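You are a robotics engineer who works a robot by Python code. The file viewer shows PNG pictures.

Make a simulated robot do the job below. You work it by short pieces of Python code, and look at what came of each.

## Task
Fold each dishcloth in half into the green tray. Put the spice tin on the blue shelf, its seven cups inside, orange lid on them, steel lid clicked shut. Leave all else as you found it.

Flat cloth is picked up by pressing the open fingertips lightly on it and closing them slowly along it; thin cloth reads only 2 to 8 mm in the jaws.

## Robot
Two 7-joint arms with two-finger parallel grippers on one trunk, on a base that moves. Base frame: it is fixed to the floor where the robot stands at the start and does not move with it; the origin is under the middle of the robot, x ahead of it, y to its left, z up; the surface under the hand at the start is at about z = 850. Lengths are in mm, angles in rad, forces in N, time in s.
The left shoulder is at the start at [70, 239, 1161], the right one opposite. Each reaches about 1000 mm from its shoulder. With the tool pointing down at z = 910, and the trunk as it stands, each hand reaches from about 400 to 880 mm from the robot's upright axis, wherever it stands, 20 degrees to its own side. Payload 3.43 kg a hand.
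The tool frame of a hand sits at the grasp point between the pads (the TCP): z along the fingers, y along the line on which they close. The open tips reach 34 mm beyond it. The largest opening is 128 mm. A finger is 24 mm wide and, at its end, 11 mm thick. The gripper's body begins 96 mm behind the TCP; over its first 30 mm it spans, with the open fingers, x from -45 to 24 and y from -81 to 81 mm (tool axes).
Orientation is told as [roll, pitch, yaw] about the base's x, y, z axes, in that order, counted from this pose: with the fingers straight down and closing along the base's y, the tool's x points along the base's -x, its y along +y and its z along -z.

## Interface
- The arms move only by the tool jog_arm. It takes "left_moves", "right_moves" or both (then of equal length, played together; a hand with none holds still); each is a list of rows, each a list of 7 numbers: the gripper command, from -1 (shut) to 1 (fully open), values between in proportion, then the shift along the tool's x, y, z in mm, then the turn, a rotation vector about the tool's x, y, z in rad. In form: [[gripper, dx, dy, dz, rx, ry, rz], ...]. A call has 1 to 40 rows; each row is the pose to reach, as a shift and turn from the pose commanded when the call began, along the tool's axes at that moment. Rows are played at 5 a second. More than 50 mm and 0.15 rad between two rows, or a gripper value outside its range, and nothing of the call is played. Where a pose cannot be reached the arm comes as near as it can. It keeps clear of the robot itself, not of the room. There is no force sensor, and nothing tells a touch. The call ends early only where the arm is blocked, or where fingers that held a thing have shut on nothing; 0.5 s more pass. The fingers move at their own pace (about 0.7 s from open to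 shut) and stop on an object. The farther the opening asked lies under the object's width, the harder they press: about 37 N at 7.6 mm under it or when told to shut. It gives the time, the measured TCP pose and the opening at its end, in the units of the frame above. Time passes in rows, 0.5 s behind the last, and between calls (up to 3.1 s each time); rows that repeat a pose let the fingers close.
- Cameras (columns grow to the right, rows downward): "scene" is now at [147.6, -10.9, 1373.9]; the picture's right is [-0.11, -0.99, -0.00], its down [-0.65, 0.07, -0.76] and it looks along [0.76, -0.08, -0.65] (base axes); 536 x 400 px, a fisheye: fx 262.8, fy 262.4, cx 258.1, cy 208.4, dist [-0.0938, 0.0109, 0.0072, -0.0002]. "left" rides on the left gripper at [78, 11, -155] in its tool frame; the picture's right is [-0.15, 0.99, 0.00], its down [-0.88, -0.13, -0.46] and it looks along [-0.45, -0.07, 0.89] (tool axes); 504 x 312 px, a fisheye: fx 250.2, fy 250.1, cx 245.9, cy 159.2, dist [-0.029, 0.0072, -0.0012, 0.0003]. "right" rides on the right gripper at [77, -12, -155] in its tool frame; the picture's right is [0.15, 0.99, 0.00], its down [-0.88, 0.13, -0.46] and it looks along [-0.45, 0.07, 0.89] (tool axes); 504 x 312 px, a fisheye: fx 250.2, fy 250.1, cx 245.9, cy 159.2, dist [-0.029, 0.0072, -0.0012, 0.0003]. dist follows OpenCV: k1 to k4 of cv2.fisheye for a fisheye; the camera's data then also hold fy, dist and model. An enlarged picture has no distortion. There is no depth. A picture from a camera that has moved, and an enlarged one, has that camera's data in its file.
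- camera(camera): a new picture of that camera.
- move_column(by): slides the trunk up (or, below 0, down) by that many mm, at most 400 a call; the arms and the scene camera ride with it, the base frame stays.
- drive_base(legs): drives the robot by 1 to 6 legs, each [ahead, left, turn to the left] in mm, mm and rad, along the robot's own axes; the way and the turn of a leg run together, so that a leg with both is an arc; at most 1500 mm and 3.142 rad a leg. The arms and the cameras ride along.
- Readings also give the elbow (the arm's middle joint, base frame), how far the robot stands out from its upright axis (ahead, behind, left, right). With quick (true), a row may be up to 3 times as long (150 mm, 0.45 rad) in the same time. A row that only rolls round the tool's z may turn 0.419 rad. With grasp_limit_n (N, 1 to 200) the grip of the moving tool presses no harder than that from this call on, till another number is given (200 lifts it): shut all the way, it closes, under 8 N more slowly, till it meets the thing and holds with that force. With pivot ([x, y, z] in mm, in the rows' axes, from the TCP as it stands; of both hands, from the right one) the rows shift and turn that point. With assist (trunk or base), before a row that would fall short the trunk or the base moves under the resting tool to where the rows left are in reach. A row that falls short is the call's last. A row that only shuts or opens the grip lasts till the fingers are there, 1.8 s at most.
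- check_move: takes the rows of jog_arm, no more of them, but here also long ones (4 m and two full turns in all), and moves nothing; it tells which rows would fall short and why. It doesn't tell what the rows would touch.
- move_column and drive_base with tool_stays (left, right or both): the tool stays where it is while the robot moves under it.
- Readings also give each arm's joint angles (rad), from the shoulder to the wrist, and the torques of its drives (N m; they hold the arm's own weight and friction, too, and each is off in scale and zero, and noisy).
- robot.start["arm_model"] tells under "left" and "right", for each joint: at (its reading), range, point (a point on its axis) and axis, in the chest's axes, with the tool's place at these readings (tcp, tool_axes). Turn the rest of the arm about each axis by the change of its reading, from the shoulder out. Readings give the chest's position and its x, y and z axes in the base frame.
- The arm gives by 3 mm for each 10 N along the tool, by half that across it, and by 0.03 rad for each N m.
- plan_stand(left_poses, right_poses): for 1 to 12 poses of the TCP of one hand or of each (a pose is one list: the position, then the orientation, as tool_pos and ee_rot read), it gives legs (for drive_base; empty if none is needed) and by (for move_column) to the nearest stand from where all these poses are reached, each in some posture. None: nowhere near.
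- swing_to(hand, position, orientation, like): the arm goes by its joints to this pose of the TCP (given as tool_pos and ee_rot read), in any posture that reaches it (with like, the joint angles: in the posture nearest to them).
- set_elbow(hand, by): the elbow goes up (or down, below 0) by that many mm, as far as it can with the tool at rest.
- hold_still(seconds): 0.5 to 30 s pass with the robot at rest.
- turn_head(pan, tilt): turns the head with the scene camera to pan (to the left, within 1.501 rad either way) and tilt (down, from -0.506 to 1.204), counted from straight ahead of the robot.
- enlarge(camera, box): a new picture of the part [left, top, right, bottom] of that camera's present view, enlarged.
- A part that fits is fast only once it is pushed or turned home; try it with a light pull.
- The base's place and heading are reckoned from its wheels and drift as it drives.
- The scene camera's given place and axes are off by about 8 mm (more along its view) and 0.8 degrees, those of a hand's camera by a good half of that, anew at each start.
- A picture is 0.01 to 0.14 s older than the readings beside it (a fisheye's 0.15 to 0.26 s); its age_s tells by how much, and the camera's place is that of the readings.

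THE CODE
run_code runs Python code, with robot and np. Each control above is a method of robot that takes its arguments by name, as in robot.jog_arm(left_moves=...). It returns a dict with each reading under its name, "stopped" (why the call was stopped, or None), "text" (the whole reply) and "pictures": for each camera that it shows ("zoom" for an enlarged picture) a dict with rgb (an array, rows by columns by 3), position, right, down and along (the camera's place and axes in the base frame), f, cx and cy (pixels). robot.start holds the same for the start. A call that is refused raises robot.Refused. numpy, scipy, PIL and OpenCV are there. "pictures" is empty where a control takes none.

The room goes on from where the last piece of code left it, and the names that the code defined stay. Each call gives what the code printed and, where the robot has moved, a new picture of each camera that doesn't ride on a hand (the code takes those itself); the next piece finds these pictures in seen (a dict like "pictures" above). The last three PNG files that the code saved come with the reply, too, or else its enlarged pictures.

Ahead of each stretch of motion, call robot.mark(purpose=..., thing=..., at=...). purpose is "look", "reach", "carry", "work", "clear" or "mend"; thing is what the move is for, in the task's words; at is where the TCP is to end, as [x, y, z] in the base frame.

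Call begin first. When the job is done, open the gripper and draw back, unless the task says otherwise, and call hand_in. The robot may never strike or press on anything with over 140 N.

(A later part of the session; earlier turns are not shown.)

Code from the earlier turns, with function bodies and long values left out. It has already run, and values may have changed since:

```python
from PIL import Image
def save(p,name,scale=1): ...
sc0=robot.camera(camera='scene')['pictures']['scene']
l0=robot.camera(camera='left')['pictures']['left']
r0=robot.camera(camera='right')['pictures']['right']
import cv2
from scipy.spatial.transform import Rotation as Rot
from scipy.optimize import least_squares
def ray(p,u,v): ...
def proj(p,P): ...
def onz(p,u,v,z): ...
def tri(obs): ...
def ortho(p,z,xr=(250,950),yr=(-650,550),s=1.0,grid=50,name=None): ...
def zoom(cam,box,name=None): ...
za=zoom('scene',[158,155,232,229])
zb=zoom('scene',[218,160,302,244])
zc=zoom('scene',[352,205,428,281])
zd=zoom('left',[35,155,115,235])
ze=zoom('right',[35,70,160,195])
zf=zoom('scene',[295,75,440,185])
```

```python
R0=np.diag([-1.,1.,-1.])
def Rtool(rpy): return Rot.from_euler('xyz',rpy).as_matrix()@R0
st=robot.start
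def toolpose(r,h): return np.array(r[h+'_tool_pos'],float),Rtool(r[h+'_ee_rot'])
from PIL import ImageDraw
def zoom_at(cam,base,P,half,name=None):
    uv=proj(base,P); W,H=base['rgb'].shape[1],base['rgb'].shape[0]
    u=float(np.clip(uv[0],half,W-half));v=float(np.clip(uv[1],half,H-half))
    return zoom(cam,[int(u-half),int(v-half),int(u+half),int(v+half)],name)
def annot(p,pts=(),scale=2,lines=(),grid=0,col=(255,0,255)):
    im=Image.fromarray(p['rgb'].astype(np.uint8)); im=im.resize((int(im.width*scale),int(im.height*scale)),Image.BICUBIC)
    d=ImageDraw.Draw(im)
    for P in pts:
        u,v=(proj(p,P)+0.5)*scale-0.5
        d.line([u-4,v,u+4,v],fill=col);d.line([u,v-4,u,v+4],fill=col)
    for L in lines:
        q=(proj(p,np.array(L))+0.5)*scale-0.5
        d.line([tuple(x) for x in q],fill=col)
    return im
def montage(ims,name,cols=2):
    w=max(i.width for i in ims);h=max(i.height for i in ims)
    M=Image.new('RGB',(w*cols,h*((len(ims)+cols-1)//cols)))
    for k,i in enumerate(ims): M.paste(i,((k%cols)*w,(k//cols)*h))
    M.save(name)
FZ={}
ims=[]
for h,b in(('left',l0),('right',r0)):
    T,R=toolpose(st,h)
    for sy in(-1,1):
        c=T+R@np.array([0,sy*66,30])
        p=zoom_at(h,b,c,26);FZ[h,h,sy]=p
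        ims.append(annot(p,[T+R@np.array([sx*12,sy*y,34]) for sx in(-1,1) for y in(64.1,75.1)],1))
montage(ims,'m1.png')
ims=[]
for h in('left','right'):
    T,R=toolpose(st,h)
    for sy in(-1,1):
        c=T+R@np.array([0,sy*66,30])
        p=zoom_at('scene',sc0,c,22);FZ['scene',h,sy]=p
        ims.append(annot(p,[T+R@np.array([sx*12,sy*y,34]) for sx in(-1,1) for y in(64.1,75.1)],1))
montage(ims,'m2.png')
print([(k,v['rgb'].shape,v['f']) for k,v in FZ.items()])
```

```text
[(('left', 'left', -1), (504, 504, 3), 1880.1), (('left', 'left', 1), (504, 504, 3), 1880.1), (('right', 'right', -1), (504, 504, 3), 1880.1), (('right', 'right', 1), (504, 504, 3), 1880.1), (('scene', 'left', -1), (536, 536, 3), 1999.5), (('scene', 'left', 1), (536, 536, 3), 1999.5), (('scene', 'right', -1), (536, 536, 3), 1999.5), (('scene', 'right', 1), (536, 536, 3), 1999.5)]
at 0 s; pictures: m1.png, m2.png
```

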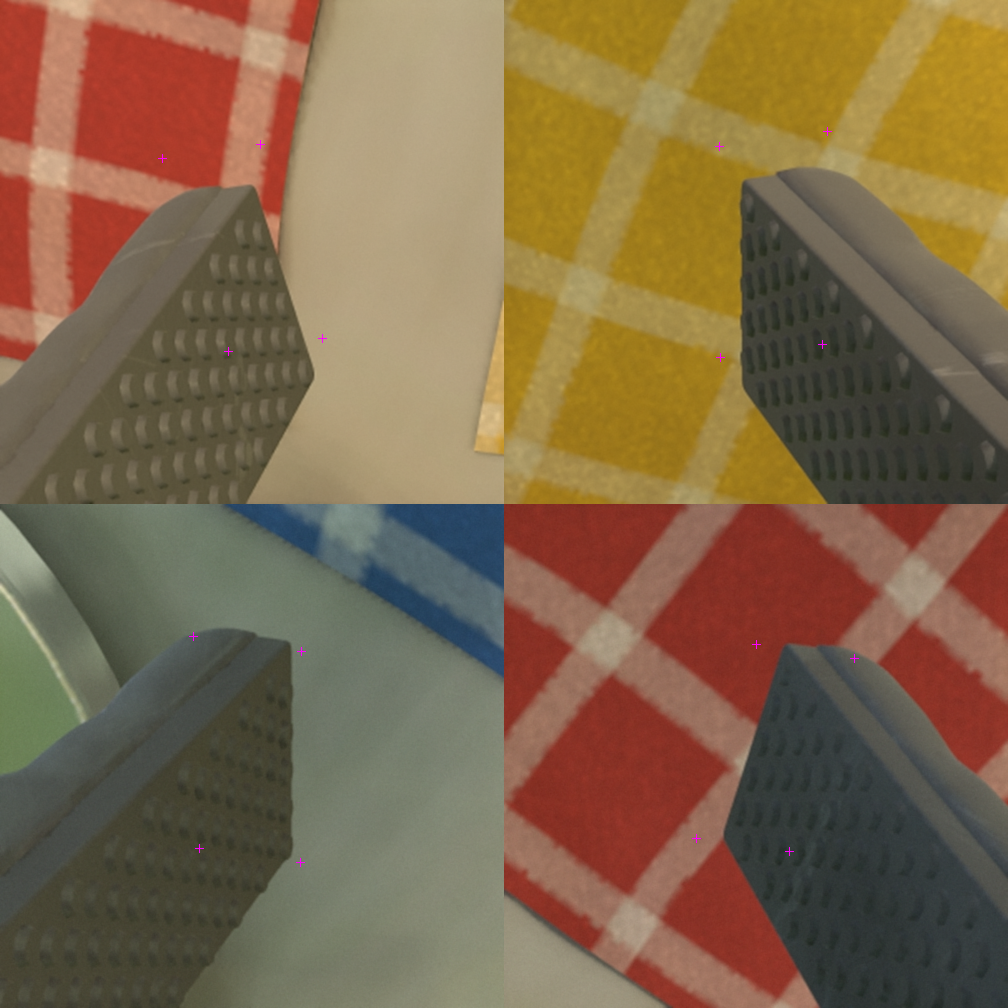

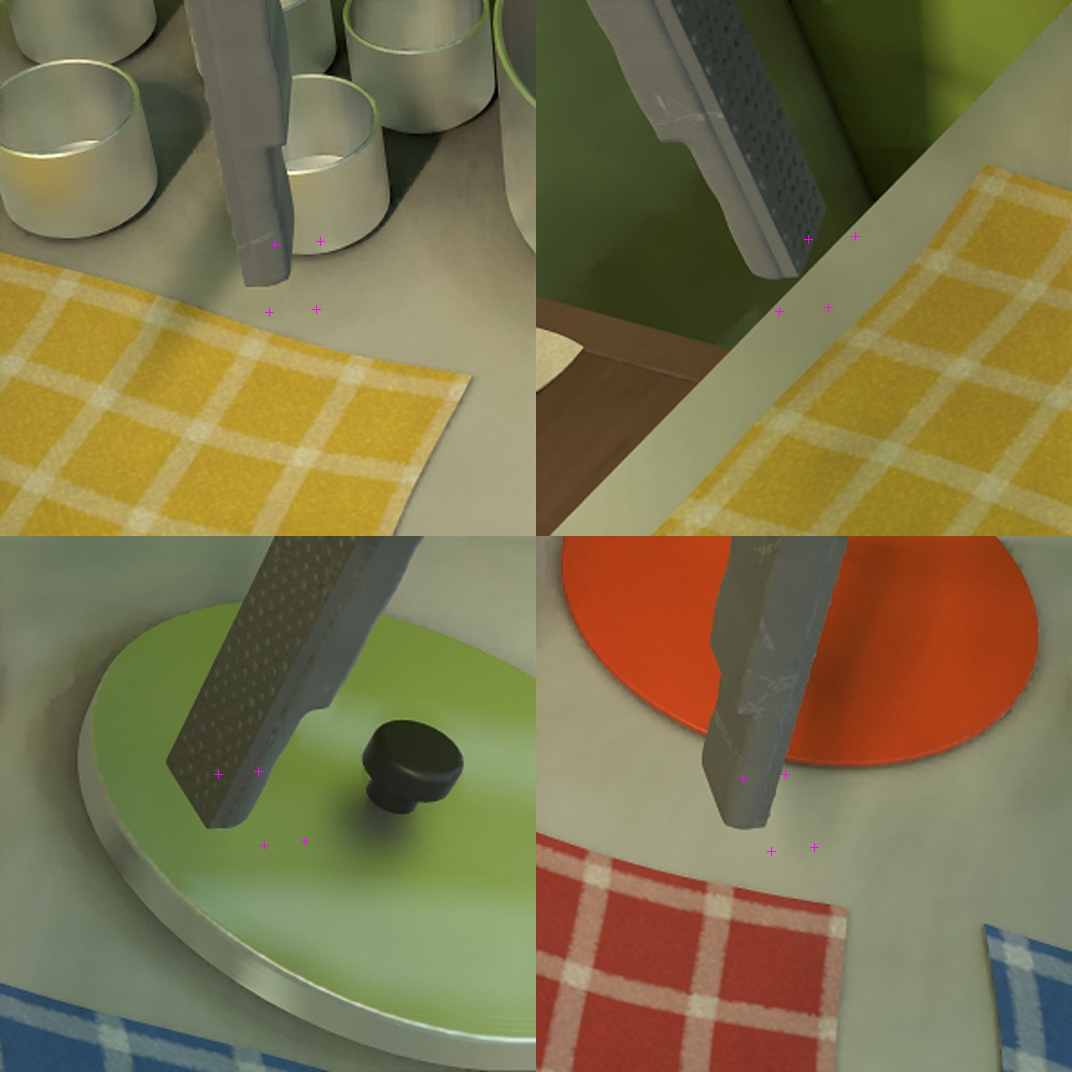

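```python
CAL={'scene':np.zeros(6),'left':np.zeros(6),'right':np.zeros(6)}
def corr(p,cam,c=None):
    c=CAL[cam] if c is None else c
    M=np.stack([p['right'],p['down'],p['along']])
    U,_,Vt=np.linalg.svd(M);M=U@Vt
    q=dict(p);q['position']=p['position']+M.T@c[:3]
    M2=Rot.from_rotvec(c[3:]).as_matrix()@M
    q['right'],q['down'],q['along']=M2;q['raw']=p;q['cam']=cam
    return q
# known-point observations
KP=[]
def fp(cam,h,sy,sx,u,v):
    T,R=toolpose(st,h); KP.append((cam,FZ[cam,h,sy],T+R@np.array([sx*12,sy*64.1,34]),np.array([u,v],float),h,sy,sx))
fp('left','left',-1,1,253,185);fp('left','left',-1,-1,315,376);fp('left','left',1,1,238,181);fp('left','left',1,-1,239,387)
fp('right','right',-1,1,291,138);fp('right','right',-1,-1,293,349);fp('right','right',1,1,282,140);fp('right','right',1,-1,219,329)
fp('scene','left',-1,1,245,287);fp('scene','left',1,1,263,277);fp('scene','left',1,-1,290,210)
fp('scene','right',-1,1,208,292);fp('scene','right',-1,-1,166,226);fp('scene','right',1,1,229,290)
cc={'Y':np.array([580,190,850.]),'R':np.array([465,-85,850.]),'B':np.array([340,-350,850.])}
CZ={}
def zoom_pts(cam,base,Ps,m=4):
    uv=proj(base,np.array(Ps)); W,H=base['rgb'].shape[1],base['rgb'].shape[0]
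    a=np.clip(uv.min(0)-m,0,[W,H]);b=np.clip(uv.max(0)+m,0,[W,H])
    return zoom(cam,[int(a[0]),int(a[1]),int(b[0]),int(b[1])])
ang=np.radians(-24.5);ex=np.array([np.cos(ang),np.sin(ang),0]);ey=np.array([-np.sin(ang),np.cos(ang),0])
ims=[]
for cam,b in(('scene',sc0),('left',l0),('right',r0)):
    for k,c in cc.items():
        p=zoom_pts(cam,b,[c+ex*a+ey*bb for a in(-135,135) for bb in(-135,135)]);CZ[cam,k]=p
        im=ortho(p,850,xr=(c[0]-190,c[0]+190),yr=(c[1]-190,c[1]+190),s=1,grid=0)
        ims.append(Image.fromarray(im))
montage(ims,'m1.png',3)
```

```text
at 0 s; pictures: m1.png
```

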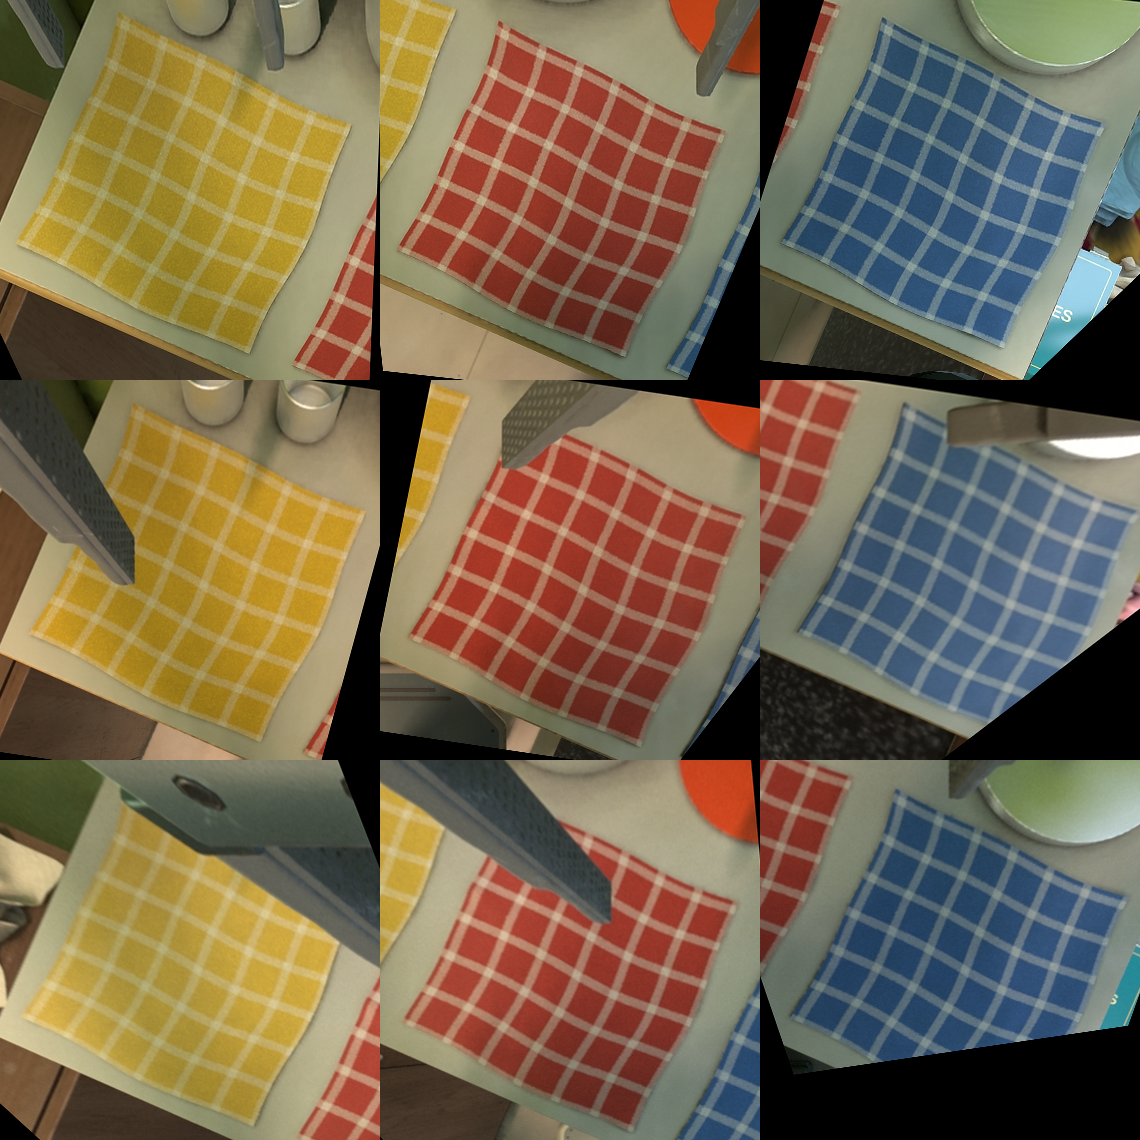

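```python
def gray(im):
    g=im.astype(np.float32)
    g=g.min(2) # white lines
    g=cv2.GaussianBlur(g,(0,0),1.5)-cv2.GaussianBlur(g,(0,0),12)
    return g
init={('left','Y'):(13,7),('left','R'):(15,7),('left','B'):(22,6),('right','Y'):(6,13),('right','R'):(9,14),('right','B'):(15,13)}
TR=[] # tracks: list of (X0,[(cam,pic,uv)])
S=2
for k,c in cc.items():
    o={cam:ortho(CZ[cam,k],850,xr=(c[0]-190,c[0]+190),yr=(c[1]-190,c[1]+190),s=S,grid=0) for cam in CAL}
    g={cam:gray(o[cam]) for cam in o}
    def w(r,cl): return np.array([c[0]+190-r/S,c[1]+190-cl/S,850.])
    for a in np.linspace(-90,90,5):
        for b in np.linspace(-90,90,5):
            P=c+ex*a+ey*b; r=int((c[0]+190-P[0])*S);cl=int((c[1]+190-P[1])*S);h=22*S
            t=g['scene'][r-h:r+h+1,cl-h:cl+h+1]
            ob=[('scene',CZ['scene',k],proj(CZ['scene',k],w(r,cl)))]
            for cam in('left','right'):
                dc,dr=init[cam,k];dc*=S;dr*=S;m=10*S
                sub=g[cam][r+dr-h-m:r+dr+h+m+1,cl+dc-h-m:cl+dc+h+m+1]
                if sub.shape!=(2*(h+m)+1,)*2: continue
                res=cv2.matchTemplate(sub,t,cv2.TM_CCOEFF_NORMED)
                i,j=np.unravel_index(res.argmax(),res.shape)
                if res.max()<0.8 or i in(0,2*m) or j in(0,2*m):continue
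                di=0.5*(res[i-1,j]-res[i+1,j])/(res[i-1,j]-2*res[i,j]+res[i+1,j]);dj=0.5*(res[i,j-1]-res[i,j+1])/(res[i,j-1]-2*res[i,j]+res[i,j+1])
                ob.append((cam,CZ[cam,k],proj(CZ[cam,k],w(r+dr+i+di-m,cl+dc+j+dj-m))))
            if len(ob)>1: TR.append((w(r,cl),ob))
print(len(TR),sum(len(o)==3 for _,o in TR))
cams=['scene','left','right']
SIG={'scene':np.array([6,6,9,.012,.012,.012]),'left':np.array([3,3,4,.006,.006,.006]),'right':np.array([3,3,4,.006,.006,.006])}
def camray(p,uv):
    M=np.stack([p['right'],p['down'],p['along']]);U,_,Vt=np.linalg.svd(M);M=U@Vt
    q=dict(p);q['right'],q['down'],q['along']=np.eye(3)
    return ray(q,uv[0],uv[1]),M,p['position']
TRc=[(X,[(cam,)+camray(p,uv) for cam,p,uv in ob]) for X,ob in TR]
def resid(x,verbose=False):
    C={c:x[6*i:6*i+6] for i,c in enumerate(cams)};z=x[18];fz=x[19];fy=x[20]
    RR={c:Rot.from_rotvec(C[c][3:]).as_matrix() for c in cams}
    out=[]
    for X,ob in TRc:
        pts=[]
        for cam,d,M,pos in ob:
            o=pos+M.T@C[cam][:3];dd=d@(RR[cam]@M)
            pts.append((o+dd*(z-o[2])/dd[2])[:2])
        pts=np.array(pts);out+=list((pts-pts.mean(0)).ravel()/0.5)
    n=len(out)
    for cam,p,P,uv,h,sy,sx in KP:
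        T,R=toolpose(st,h);P=P+R@np.array([0,sy*fy,fz])
        q=corr(p,cam,C[cam]);d=np.linalg.norm(P-q['position'])
        out+=list((proj(q,P)-uv)*d/p['f']/(0.7 if cam=='scene' else 0.25))
    if verbose: print('track rms',np.std(out[:n])*0.5,'kp',np.round(out[n:],1))
    for c in cams: out+=list(C[c]/SIG[c])
    out+=[fz/0.5,fy/0.5]
    return np.array(out)
x0=np.zeros(21);x0[18]=851
sol=least_squares(resid,x0,loss='soft_l1',f_scale=2,x_scale=np.r_[np.tile([1,1,1,.003,.003,.003],3),1,1,1])
resid(sol.x,True);print(sol.x[:18].reshape(3,6),sol.x[18:])
cov=np.linalg.inv(sol.jac.T@sol.jac);print(np.sqrt(np.diag(cov)))
```

```text
72 62
track rms 0.0872216816453481 kp [-0.3 -1.3 -0.   0.6 -0.1 -1.1 -0.3  1.6  0.3 -1.3 -0.7  0.5 -0.3 -1.4 -0.4  2.4 -0.4  0.3 -0.6  0.3 -0.4 -1.1 -1.3  0.3 -1.7 -0.8 -1.4  0.5]
[[ 0.443 -0.926 -8.008  0.011 -0.016  0.01 ]
 [-1.39  -2.572  2.141 -0.007 -0.003 -0.002]
 [-1.121  0.311  3.354  0.    -0.001  0.002]] [850.883  -0.079   0.949]
[0.919 0.957 0.757 0.002 0.001 0.001 0.24  0.392 0.795 0.001 0.001 0.001 0.227 0.384 0.76  0.001 0.001 0.001 0.727 0.494 0.211]
at 0 s; pictures: none, as the robot has not moved
```

```python
for i,c in enumerate(cams): CAL[c]=sol.x[6*i:6*i+6].copy()
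def C(p,cam): return corr(p,cam)
zt=zoom('scene',[90,150,300,340]); zt2=zoom('scene',[250,170,450,380])
ortho(C(zt,'scene'),850,xr=(250,1100),yr=(-250,450),s=1.4,name='a.png')
ortho(C(zt2,'scene'),850,xr=(50,900),yr=(-700,0),s=1.4,name='b.png')
zs=zoom('scene',[168,60,330,190]); save(zs,'c.png',2)
```

```text
at 0 s; pictures: a.png, b.png, c.png
```

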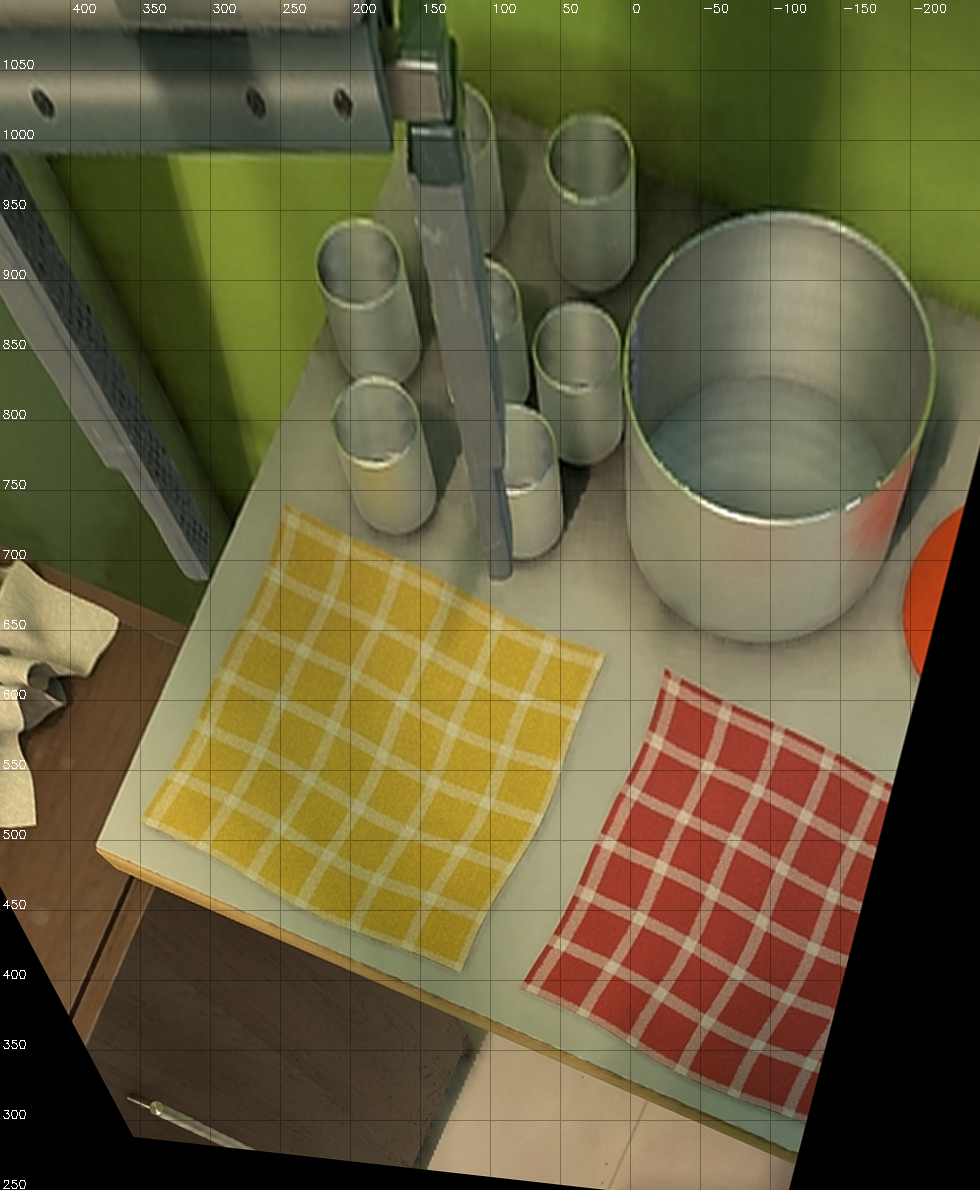

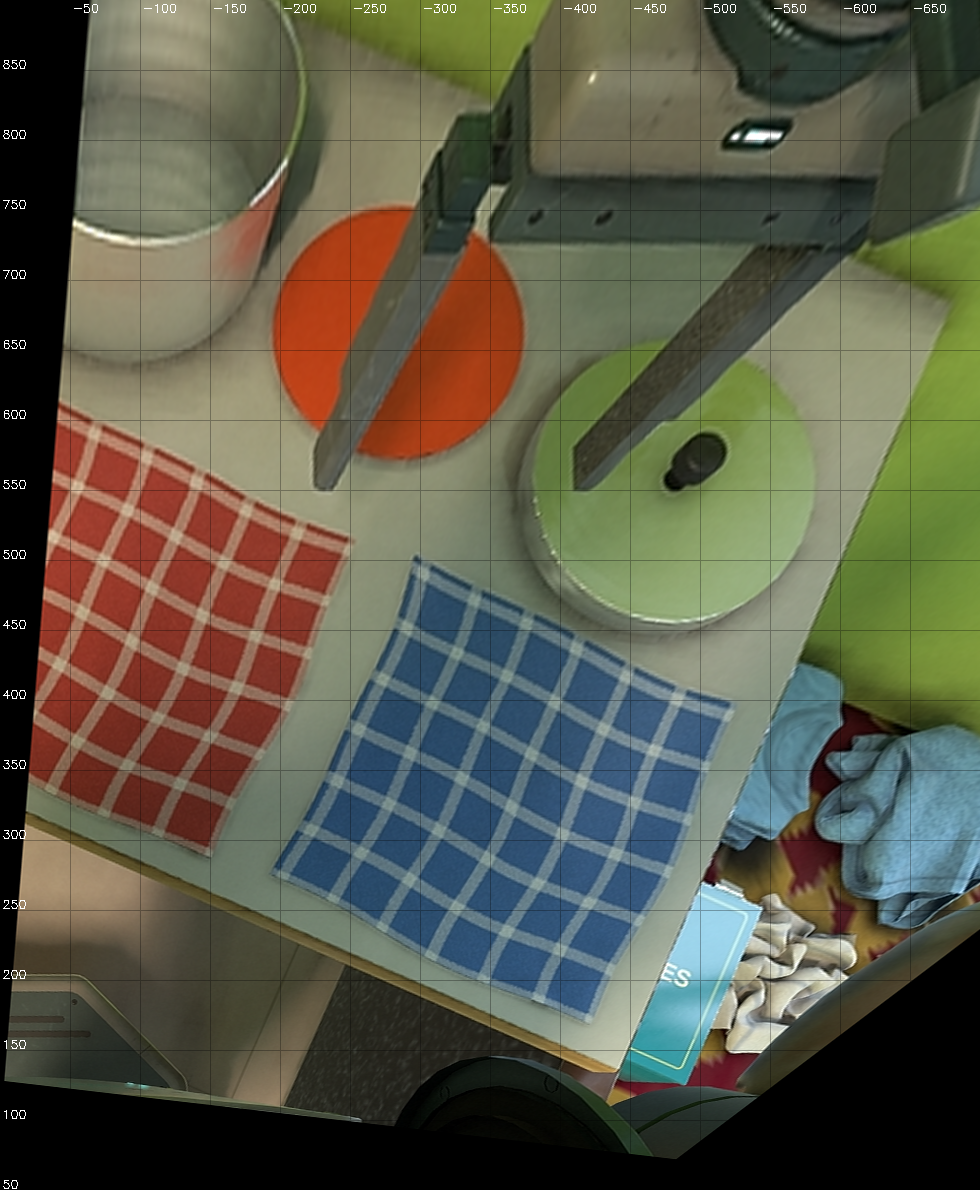

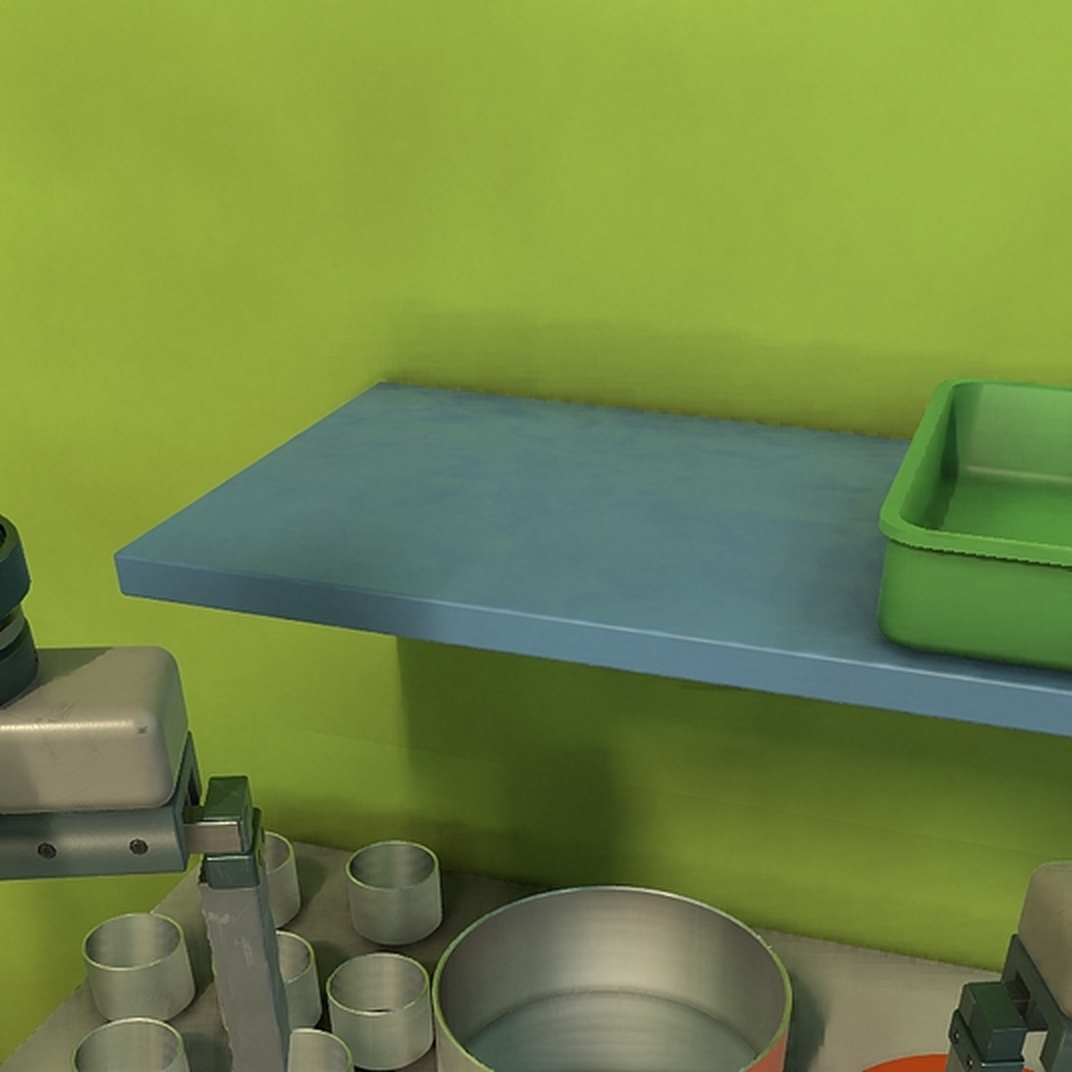

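```python
ang=np.radians(-23.7);ex=np.array([np.cos(ang),np.sin(ang),0]);ey=np.array([-np.sin(ang),np.cos(ang),0]);ez=np.array([0,0,1.])
O=np.array([315.5,-30,0])
def toT(P): P=np.asarray(P,float)-O; return np.stack([P@ex,P@ey,P[...,2]],-1)
def fromT(q): q=np.asarray(q,float); return O+q[...,0:1]*ex+q[...,1:2]*ey+q[...,2:3]*ez
def px(u,v,s=2): return ((u+0.5)/s-0.5,(v+0.5)/s-0.5)
q=C(zs,'scene');q2=C(zf,'scene')
for z in(1050,1080,1100,1120,1150,1180):
    print(z,[toT(onz(q,*px(*a),z)).round(0)[:2] for a in[(380,382),(114,553),(1070,684),(905,438)]],toT(onz(q2,*px(840,818),z)).round(0))
print('table back',toT(onz(q,*px(800,937),850)),toT(onz(q,*px(300,843),850)))
print(toT(q['position']))
zl=zoom('left',[0,240,72,312]);save(zl,'a.png',2)
zl2=zoom('left',[432,220,504,292]);save(zl2,'b.png',2)
```

```text
1050 [array([977., 485.]), array([578., 486.]), array([586., -89.]), array([982.,  54.])] [ 564. -434. 1050.]
1080 [array([873., 436.]), array([510., 437.]), array([517., -85.]), array([878.,  45.])] [ 498. -399. 1080.]
1100 [array([804., 404.]), array([465., 404.]), array([472., -83.]), array([808.,  38.])] [ 453. -376. 1100.]
1120 [array([735., 371.]), array([420., 372.]), array([426., -81.]), array([738.,  32.])] [ 409. -353. 1120.]
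1150 [array([631., 322.]), array([352., 323.]), array([358., -78.]), array([634.,  22.])] [ 343. -318. 1150.]
1180 [array([527., 273.]), array([284., 274.]), array([289., -74.]), array([529.,  12.])] [ 276. -283. 1180.]
table back [596.262  37.744 850.   ] [596.733 396.279 850.   ]
[-166.524  -52.064 1379.802]
at 0 s; pictures: a.png, b.png
```

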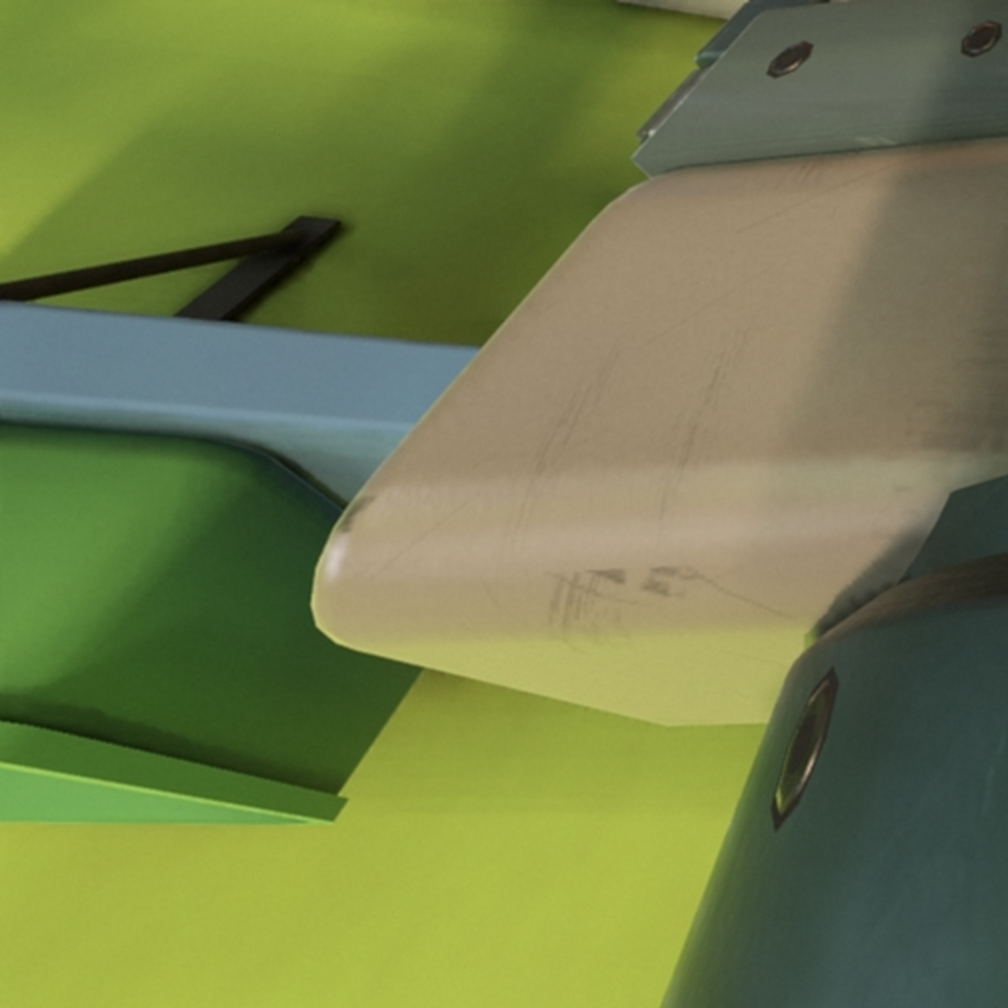

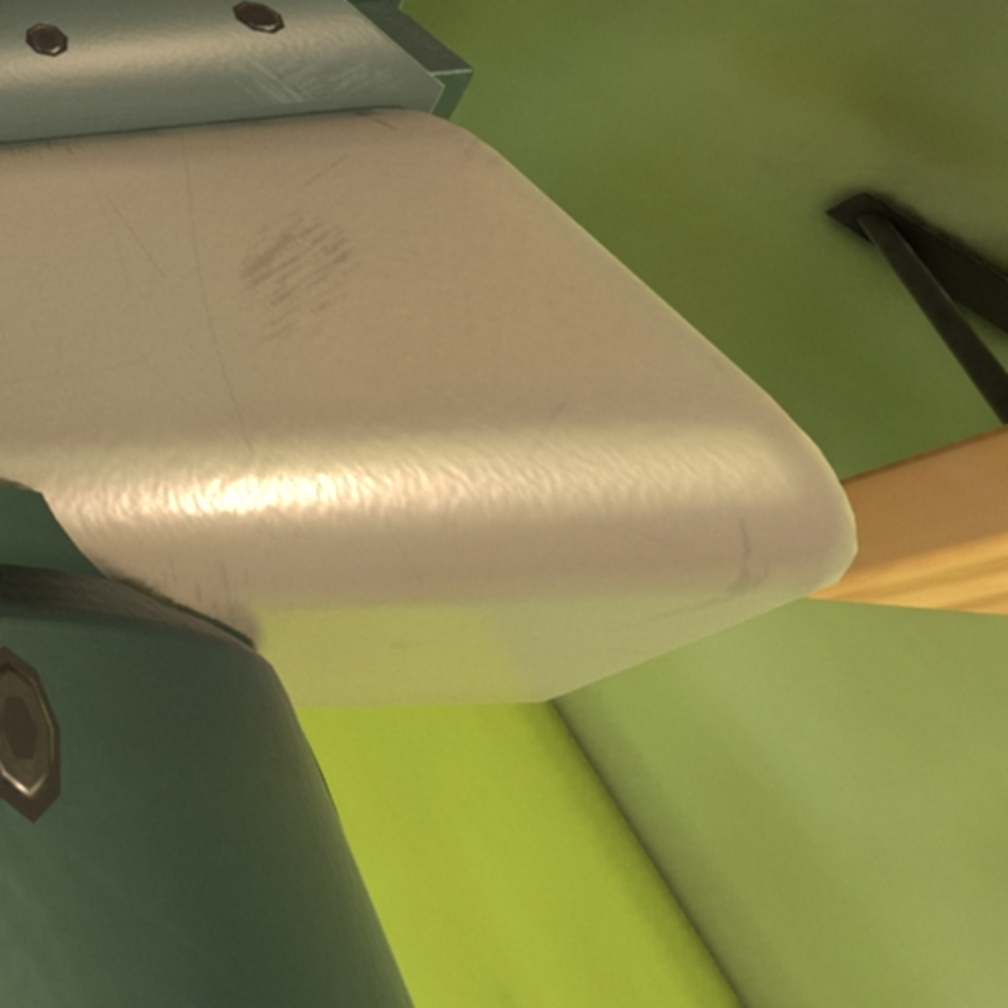

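```python
ql=C(zl,'left')
def line_uz(obs):
    A=[];b=[]
    for p,u,v in obs:
        d=ray(p,u,v);o=toT(p['position']);du=d@ex;dz=d[2]
        n=np.array([-dz,du]);n/=np.linalg.norm(n);A.append(n);b.append(n@o[[0,2]])
    x=np.linalg.lstsq(np.array(A),np.array(b),rcond=None)[0];return x,np.array(A)@x-b
print('top',line_uz([(ql,*px(5,398)),(ql,*px(400,422)),(q,*px(1070,684)),(q,*px(600,621))]))
print('bot',line_uz([(ql,*px(5,300)),(ql,*px(470,346)),(q,*px(1070,735)),(q,*px(600,664))]))
def fitcirc(p,pts,z):
    P=onz(p,*np.array([px(*a) for a in pts]).T,z)[:,:2]
    A=np.c_[2*P,np.ones(len(P))];s=np.linalg.lstsq(A,(P**2).sum(1),rcond=None)[0]
    r=np.sqrt(s[2]+s[0]**2+s[1]**2);return s[:2],r,np.linalg.norm(P-s[:2],axis=1)-r
qb=C(zb,'scene')
top=[(117,410),(200,260),(360,182),(540,163),(750,203),(900,307),(947,420),(900,545),(750,635),(550,670),(350,641),(190,553)]
bot=[(150,735),(250,845),(400,908),(540,925),(700,900),(830,820),(900,735)]
print(fitcirc(qb,bot,852))
for z in(915,920,925,930,935): print(z,fitcirc(qb,top,z))
qa=C(za,'scene')
top=[(128,715),(180,640),(290,615),(375,642),(400,690),(340,757),(235,781),(160,760)]
bot=[(180,885),(230,912),(290,918),(360,897),(415,850)]
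print(fitcirc(qa,bot,852))
for z in(885,890,895,900): print(z,fitcirc(qa,top,z))
```

```text
top (array([ 339.588, 1157.111]), array([-0.717,  0.745, -0.787,  0.759]))
bot (array([ 333.713, 1141.532]), array([ 0.037, -0.037,  0.049, -0.05 ]))
(array([733.64 , -91.574]), np.float64(94.21300398241445), array([ 0.11 , -0.192, -0.276,  0.374,  0.682, -1.323,  0.609]))
915 (array([751.356, -95.013]), np.float64(97.60607084753374), array([-0.168, -0.462,  0.406,  0.187,  0.479, -0.676, -0.461,  0.559, -0.192,  0.267,  0.219, -0.166]))
920 (array([744.802, -94.106]), np.float64(96.55609556515721), array([-0.167, -0.457,  0.402,  0.185,  0.474, -0.669, -0.456,  0.553, -0.19 ,  0.264,  0.217, -0.164]))
925 (array([738.248, -93.2  ]), np.float64(95.5061202827725), array([-0.165, -0.452,  0.397,  0.183,  0.469, -0.662, -0.451,  0.547, -0.188,  0.261,  0.214, -0.163]))
930 (array([731.694, -92.293]), np.float64(94.45614500038576), array([-0.163, -0.447,  0.393,  0.181,  0.464, -0.654, -0.446,  0.541, -0.186,  0.258,  0.212, -0.161]))
935 (array([725.14 , -91.387]), np.float64(93.40616971800502), array([-0.161, -0.442,  0.389,  0.179,  0.459, -0.647, -0.441,  0.535, -0.184,  0.255,  0.21 , -0.159]))
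(array([745.079, 166.67 ]), np.float64(28.282955256702394), array([ 0.18 , -0.436,  0.293,  0.01 , -0.052]))
885 (array([755.046, 169.12 ]), np.float64(29.371094878540173), array([-0.077,  1.352, -0.477, -1.214,  0.612,  0.848, -0.1  , -1.042]))
890 (array([748.852, 167.303]), np.float64(29.074298287130034), array([-0.076,  1.339, -0.473, -1.201,  0.605,  0.839, -0.099, -1.031]))
895 (array([742.658, 165.485]), np.float64(28.777501695702526), array([-0.075,  1.325, -0.468, -1.189,  0.599,  0.831, -0.098, -1.021]))
900 (array([736.464, 163.668]), np.float64(28.480705104273262), array([-0.074,  1.311, -0.463, -1.177,  0.593,  0.822, -0.097, -1.01 ]))
at 0 s; pictures: none, as the robot has not moved
```

```python
def orthoT(p,z,ur=(-50,650),vr=(-500,500),s=1.0,grid=50,name=None,pts=(),lines=()):
    us=ur[1]-np.arange(int((ur[1]-ur[0])*s))/s; vs=vr[1]-np.arange(int((vr[1]-vr[0])*s))/s
    U,V=np.meshgrid(us,vs,indexing='ij')
    uv=proj(p,fromT(np.stack([U,V,np.full_like(U,z)],-1))).astype(np.float32)
    im=np.ascontiguousarray(cv2.remap(p['rgb'].astype(np.uint8),uv[...,0],uv[...,1],cv2.INTER_CUBIC))
    if grid:
        ov=im.copy()
        for x in np.arange(np.ceil(ur[0]/grid)*grid,ur[1],grid):
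            r=int(round((ur[1]-x)*s)); cv2.line(ov,(0,r),(im.shape[1],r),(0,0,0),1)
            for t in(im,ov): cv2.putText(t,str(int(x)),(2,r-2),0,0.4,(255,255,255),1)
        for y in np.arange(np.ceil(vr[0]/grid)*grid,vr[1],grid):
            c=int(round((vr[1]-y)*s)); cv2.line(ov,(c,0),(c,im.shape[0]),(0,0,0),1)
            for t in(im,ov): cv2.putText(t,str(int(y)),(c+2,12),0,0.4,(255,255,255),1)
        im=cv2.addWeighted(im,0.7,ov,0.3,0)
    for P in pts: cv2.drawMarker(im,(int(round((vr[1]-P[1])*s)),int(round((ur[1]-P[0])*s))),(255,0,255),cv2.MARKER_CROSS,8,1)
    for L in lines:
        L=np.array(L);cv2.polylines(im,[np.round(np.c_[(vr[1]-L[:,1])*s,(ur[1]-L[:,0])*s]*16).astype(np.int32)],False,(255,0,255),1,cv2.LINE_AA,4)
    if name: Image.fromarray(im).save(name)
    return im
ims=[]
CL={}
for k,c in cc.items():
    t=toT(c);ur=(-10,320);vr=(round(t[1])-165,round(t[1])+165)
    p=C(CZ['scene',k],'scene')
    im=orthoT(p,851,ur,vr,s=2,grid=0)
    hsv=cv2.cvtColor(im,cv2.COLOR_RGB2HSV)
    H=hsv[...,0].astype(int);Sa=hsv[...,1]
    m={'Y':(Sa>110)&(H>18)&(H<32),'R':(Sa>70)&((H<12)|(H>170)),'B':(Sa>50)&(H>90)&(H<115)}[k].astype(np.uint8)
    m=cv2.morphologyEx(m,cv2.MORPH_OPEN,np.ones((3,3)))
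    m=cv2.morphologyEx(np.pad(m,30),cv2.MORPH_CLOSE,np.ones((23,23)))[30:-30,30:-30]
    n,lab=cv2.connectedComponents(m);m=(lab==lab[330,330]).astype(np.uint8)
    cn=max(cv2.findContours(m,cv2.RETR_EXTERNAL,cv2.CHAIN_APPROX_NONE)[0],key=len)[:,0]
    P=np.c_[ur[1]-cn[:,1]/2,vr[1]-cn[:,0]/2];CL[k]=P
    cs=[P[np.argmax(P@np.array(d))] for d in[(1,1),(1,-1),(-1,-1),(-1,1)]]
    print(k,np.round(cs).tolist())
    ims.append(Image.fromarray(orthoT(p,851,ur,vr,s=1.5,lines=[P])))
montage(ims,'a.png',3)
zw=zoom('scene',[0,100,200,400]);save(zw,'b.png',2)
q=C(zs,'scene')
for z in(1158,1200,1210,1220): print(z,[toT(onz(q,*px(*a),z)).round(0)[:2] for a in[(885,642),(1070,672),(880,512),(1070,545),(948,380),(1070,387)]])
```

```text
Y [[278.0, 423.0], [269.0, 172.0], [21.0, 180.0], [28.0, 426.0]]
R [[278.0, 127.0], [270.0, -121.0], [29.0, -118.0], [34.0, 130.0]]
B [[278.0, -168.0], [271.0, -418.0], [24.0, -408.0], [30.0, -166.0]]
1158 [array([353.,  -8.]), array([350., -76.]), array([493.,  15.]), array([481., -69.]), array([722.,  11.]), array([733., -56.])]
1200 [array([255., -16.]), array([252., -72.]), array([368.,   3.]), array([358., -66.]), array([554.,  -1.]), array([563., -55.])]
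1210 [array([231., -18.]), array([229., -70.]), array([338.,  -1.]), array([329., -65.]), array([514.,  -4.]), array([522., -55.])]
1220 [array([208., -20.]), array([205., -69.]), array([309.,  -4.]), array([300., -64.]), array([474.,  -7.]), array([481., -55.])]
at 0 s; pictures: a.png, b.png
```

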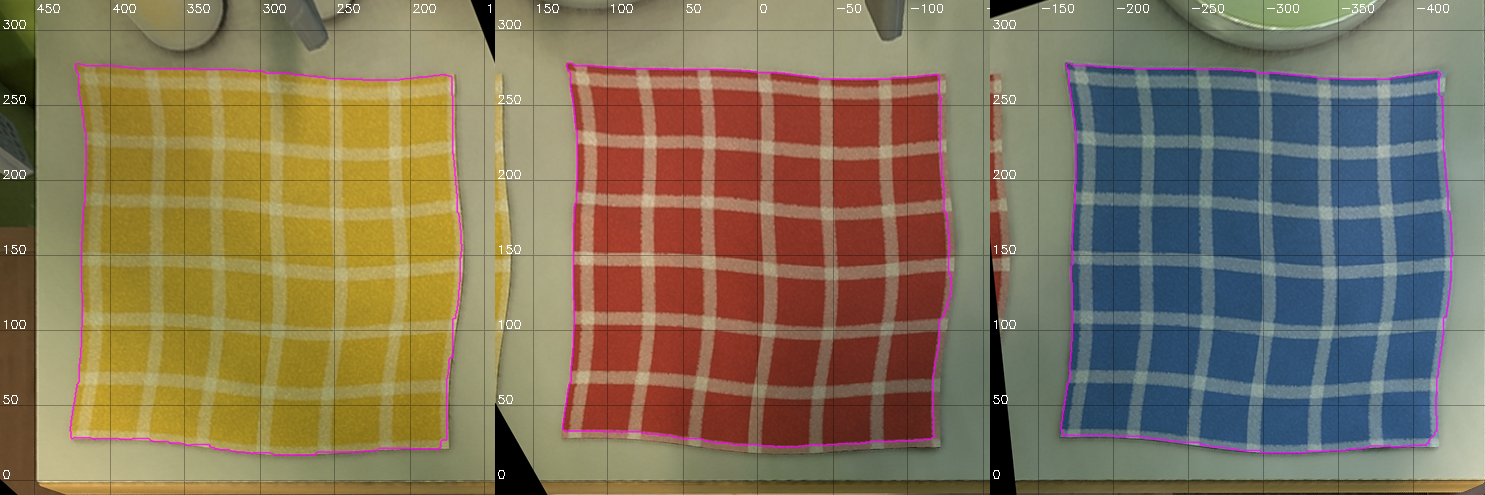

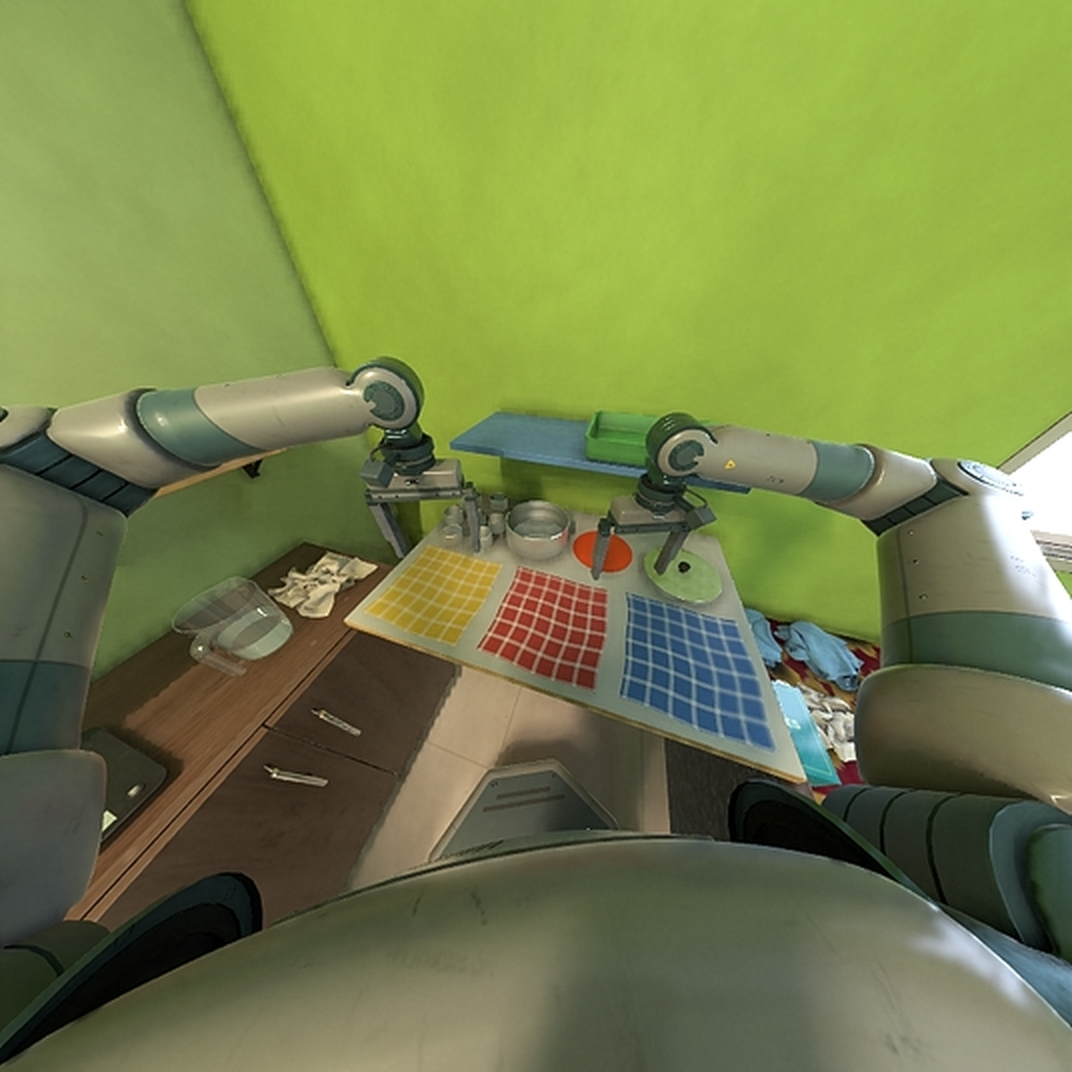

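```python
from scipy.spatial.transform import Slerp
qw=C(zw,'scene')
print('cabinet floor line',toT(onz(qw,*px(460,668),0)),toT(onz(qw,*px(345,890),0)))
print('base front',onz(qw,*px(520,763),250),onz(qw,*px(520,763),150))
CMD={h:toolpose(st,h) for h in('left','right')}
GRIP={'left':128.,'right':128.}
LAST=[st]
def g2c(w): return float(np.clip(w/64.-1,-1,1))
def Rz(a): return Rot.from_rotvec([0,0,a]).as_matrix()
def RT(yaw=0,lean=0,ldir=180):
    # yaw about the table's axes; the wrist leans by `lean` degrees toward table azimuth ldir
    R=Rz(ang+np.radians(yaw))@R0
    d=Rz(ang+np.radians(ldir))@np.array([1.,0,0])
    return Rot.from_rotvec(np.cross(ez,d)*np.radians(lean)).as_matrix()@R
def W(q,R=None,g=None,v=200,w=0.62,t=0): return dict(p=fromT(q),R=R,g=g,v=v,w=w,t=t)
def plan(wps,smooth=0.5,start=None):
    hs=list(wps);n=len(wps[hs[0]]);K={}
    for h in hs:
        p,R=CMD[h] if start is None else start[h][:2];g=GRIP[h] if start is None else start[h][2];K[h]=[(p,R,g)]
        for w in wps[h]:
            p=w['p'] if w['p'] is not None else p;R=w['R'] if w['R'] is not None else R;g=w['g'] if w['g'] is not None else g
            K[h].append((p,R,g))
    T=[0]
    for i in range(n):
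        d=0.05
        for h in hs:
            a,b=K[h][i],K[h][i+1];w=wps[h][i]
            d=max(d,w['t'],np.linalg.norm(b[0]-a[0])/w['v'],Rot.from_matrix(a[1].T@b[1]).magnitude()/w['w'])
        T.append(T[-1]+d)
    T=np.array(T);N=int(np.ceil((T[-1]+smooth)/0.2-1e-6));T*=(N*0.2-smooth)/T[-1]
    out={}
    for h in hs:
        P=np.array([k[0] for k in K[h]]);G=np.array([k[2] for k in K[h]]);sl=Slerp(T,Rot.from_matrix([k[1] for k in K[h]]))
        o=[]
        for j in range(1,N+1):
            ts=np.clip(j*0.2-np.linspace(0,smooth,11),0,T[-1])
            if j==N: ts[:]=T[-1]
            p=np.array([np.interp(ts,T,P[:,a]).mean() for a in range(3)])
            o.append((p,sl(ts).mean().as_matrix(),float(np.interp(ts,T,G).mean())))
        out[h]=o
    return out
def rows(h,tr,start=None):
    p0,Rr=CMD[h] if start is None else start[:2]
    return [[g2c(g)]+[float(x) for x in Rr.T@(p-p0)]+[float(x) for x in Rot.from_matrix(Rr.T@R).as_rotvec()] for p,R,g in tr]
def check(tr,step=1):
    kw={h+'_moves':rows(h,t[::-1][::step][::-1]) for h,t in tr.items()}
    r=robot.check_move(**kw);print(r['text']);return r
def report(r):
    LAST[0]=r
    if r.get('stopped'): print('STOPPED',r['stopped'])
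    for h in('left','right'):
        if h+'_tool_pos' not in r: continue
        p,R=toolpose(r,h)
        print(h,'T',toT(p).round(1),'err',(toT(p)-toT(CMD[h][0])).round(1),'rot err',Rot.from_matrix(R@CMD[h][1].T).as_rotvec().round(3),'grip',r[h+'_grip_width'],'elbow',toT(r[h+'_elbow']).round(0),'q',r[h+'_joint angles'])
    print('t',r['clock'],'chest',toT(r['chest position']).round(1))
def run(tr,**kw):
    N=len(next(iter(tr.values())))
    for a in range(0,N,40):
        args={h+'_moves':rows(h,t[a:a+40]) for h,t in tr.items()}
        r=robot.jog_arm(**args,**kw)
        for h,t in tr.items():
            p,R,g=t[a:a+40][-1];CMD[h]=(p,R);GRIP[h]=g
        if r.get('stopped'): print(r['text']);break
    report(r);return r
def sync(r,hs=('left','right')):
    for h in hs: CMD[h]=toolpose(r,h)
RC=RT(-90)
vY,vR,vB=297,2,-293
tr=plan({'left':[W([152.5,vY+100,985],RC,50),W([152.5,vY+100,915],v=120)],
         'right':[W([145.5,vY-100,985],RC,50),W([145.5,vY-100,915],v=120)]})
print(len(tr['left']));r=check(tr)
print({k:v for k,v in r.items() if k not in('text','pictures')})
```

```text
cabinet floor line [230.978 458.373   0.   ] [-471.298  463.008    0.   ]
base front [277.649   7.409 250.   ] [289.647   9.015 150.   ]
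22
every row is in reach
{'stopped': None, 'every row is in reach': ''}
at 0 s; pictures: scene
```

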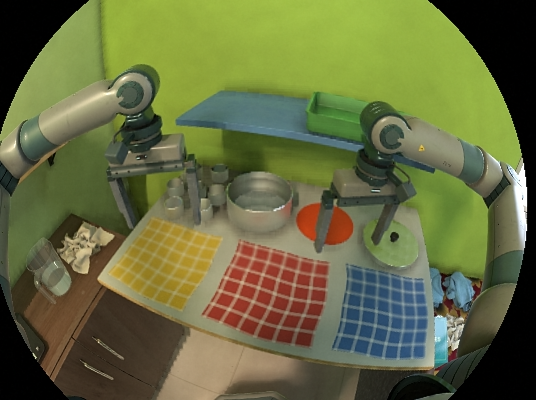

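```python
robot.mark(purpose='reach',thing='yellow dishcloth',at=fromT([152.5,vY+100,884]).tolist())
r=run(tr)
def cam(c): return robot.camera(camera=c)['pictures'][c]
l1=cam('left');r1=cam('right');s1=cam('scene');rd1=r
save(l1,'a.png',2);save(r1,'b.png',2)
zt1=zoom('scene',[290,70,445,185]);save(zt1,'c.png',2)
```

```text
left T [151.5 396.8 915.8] err [-1.  -0.2  0.8] rot err [-0.005  0.002  0.001] grip 51.1 elbow [-157.  539. 1136.] q [1.478, 0.81, -1.454, 1.768, 1.518, -1.628, -1.028]
right T [144.5 197.  915.8] err [-1.  -0.   0.8] rot err [-0.     0.004  0.   ] grip 50.8 elbow [ 254. -123. 1192.] q [1.651, 0.087, -1.688, 1.693, -1.506, 1.45, 0.438]
t 5.8 chest [-296.9  -95.7 1161.4]
at 6 s; pictures: scene, a.png, b.png, c.png
```

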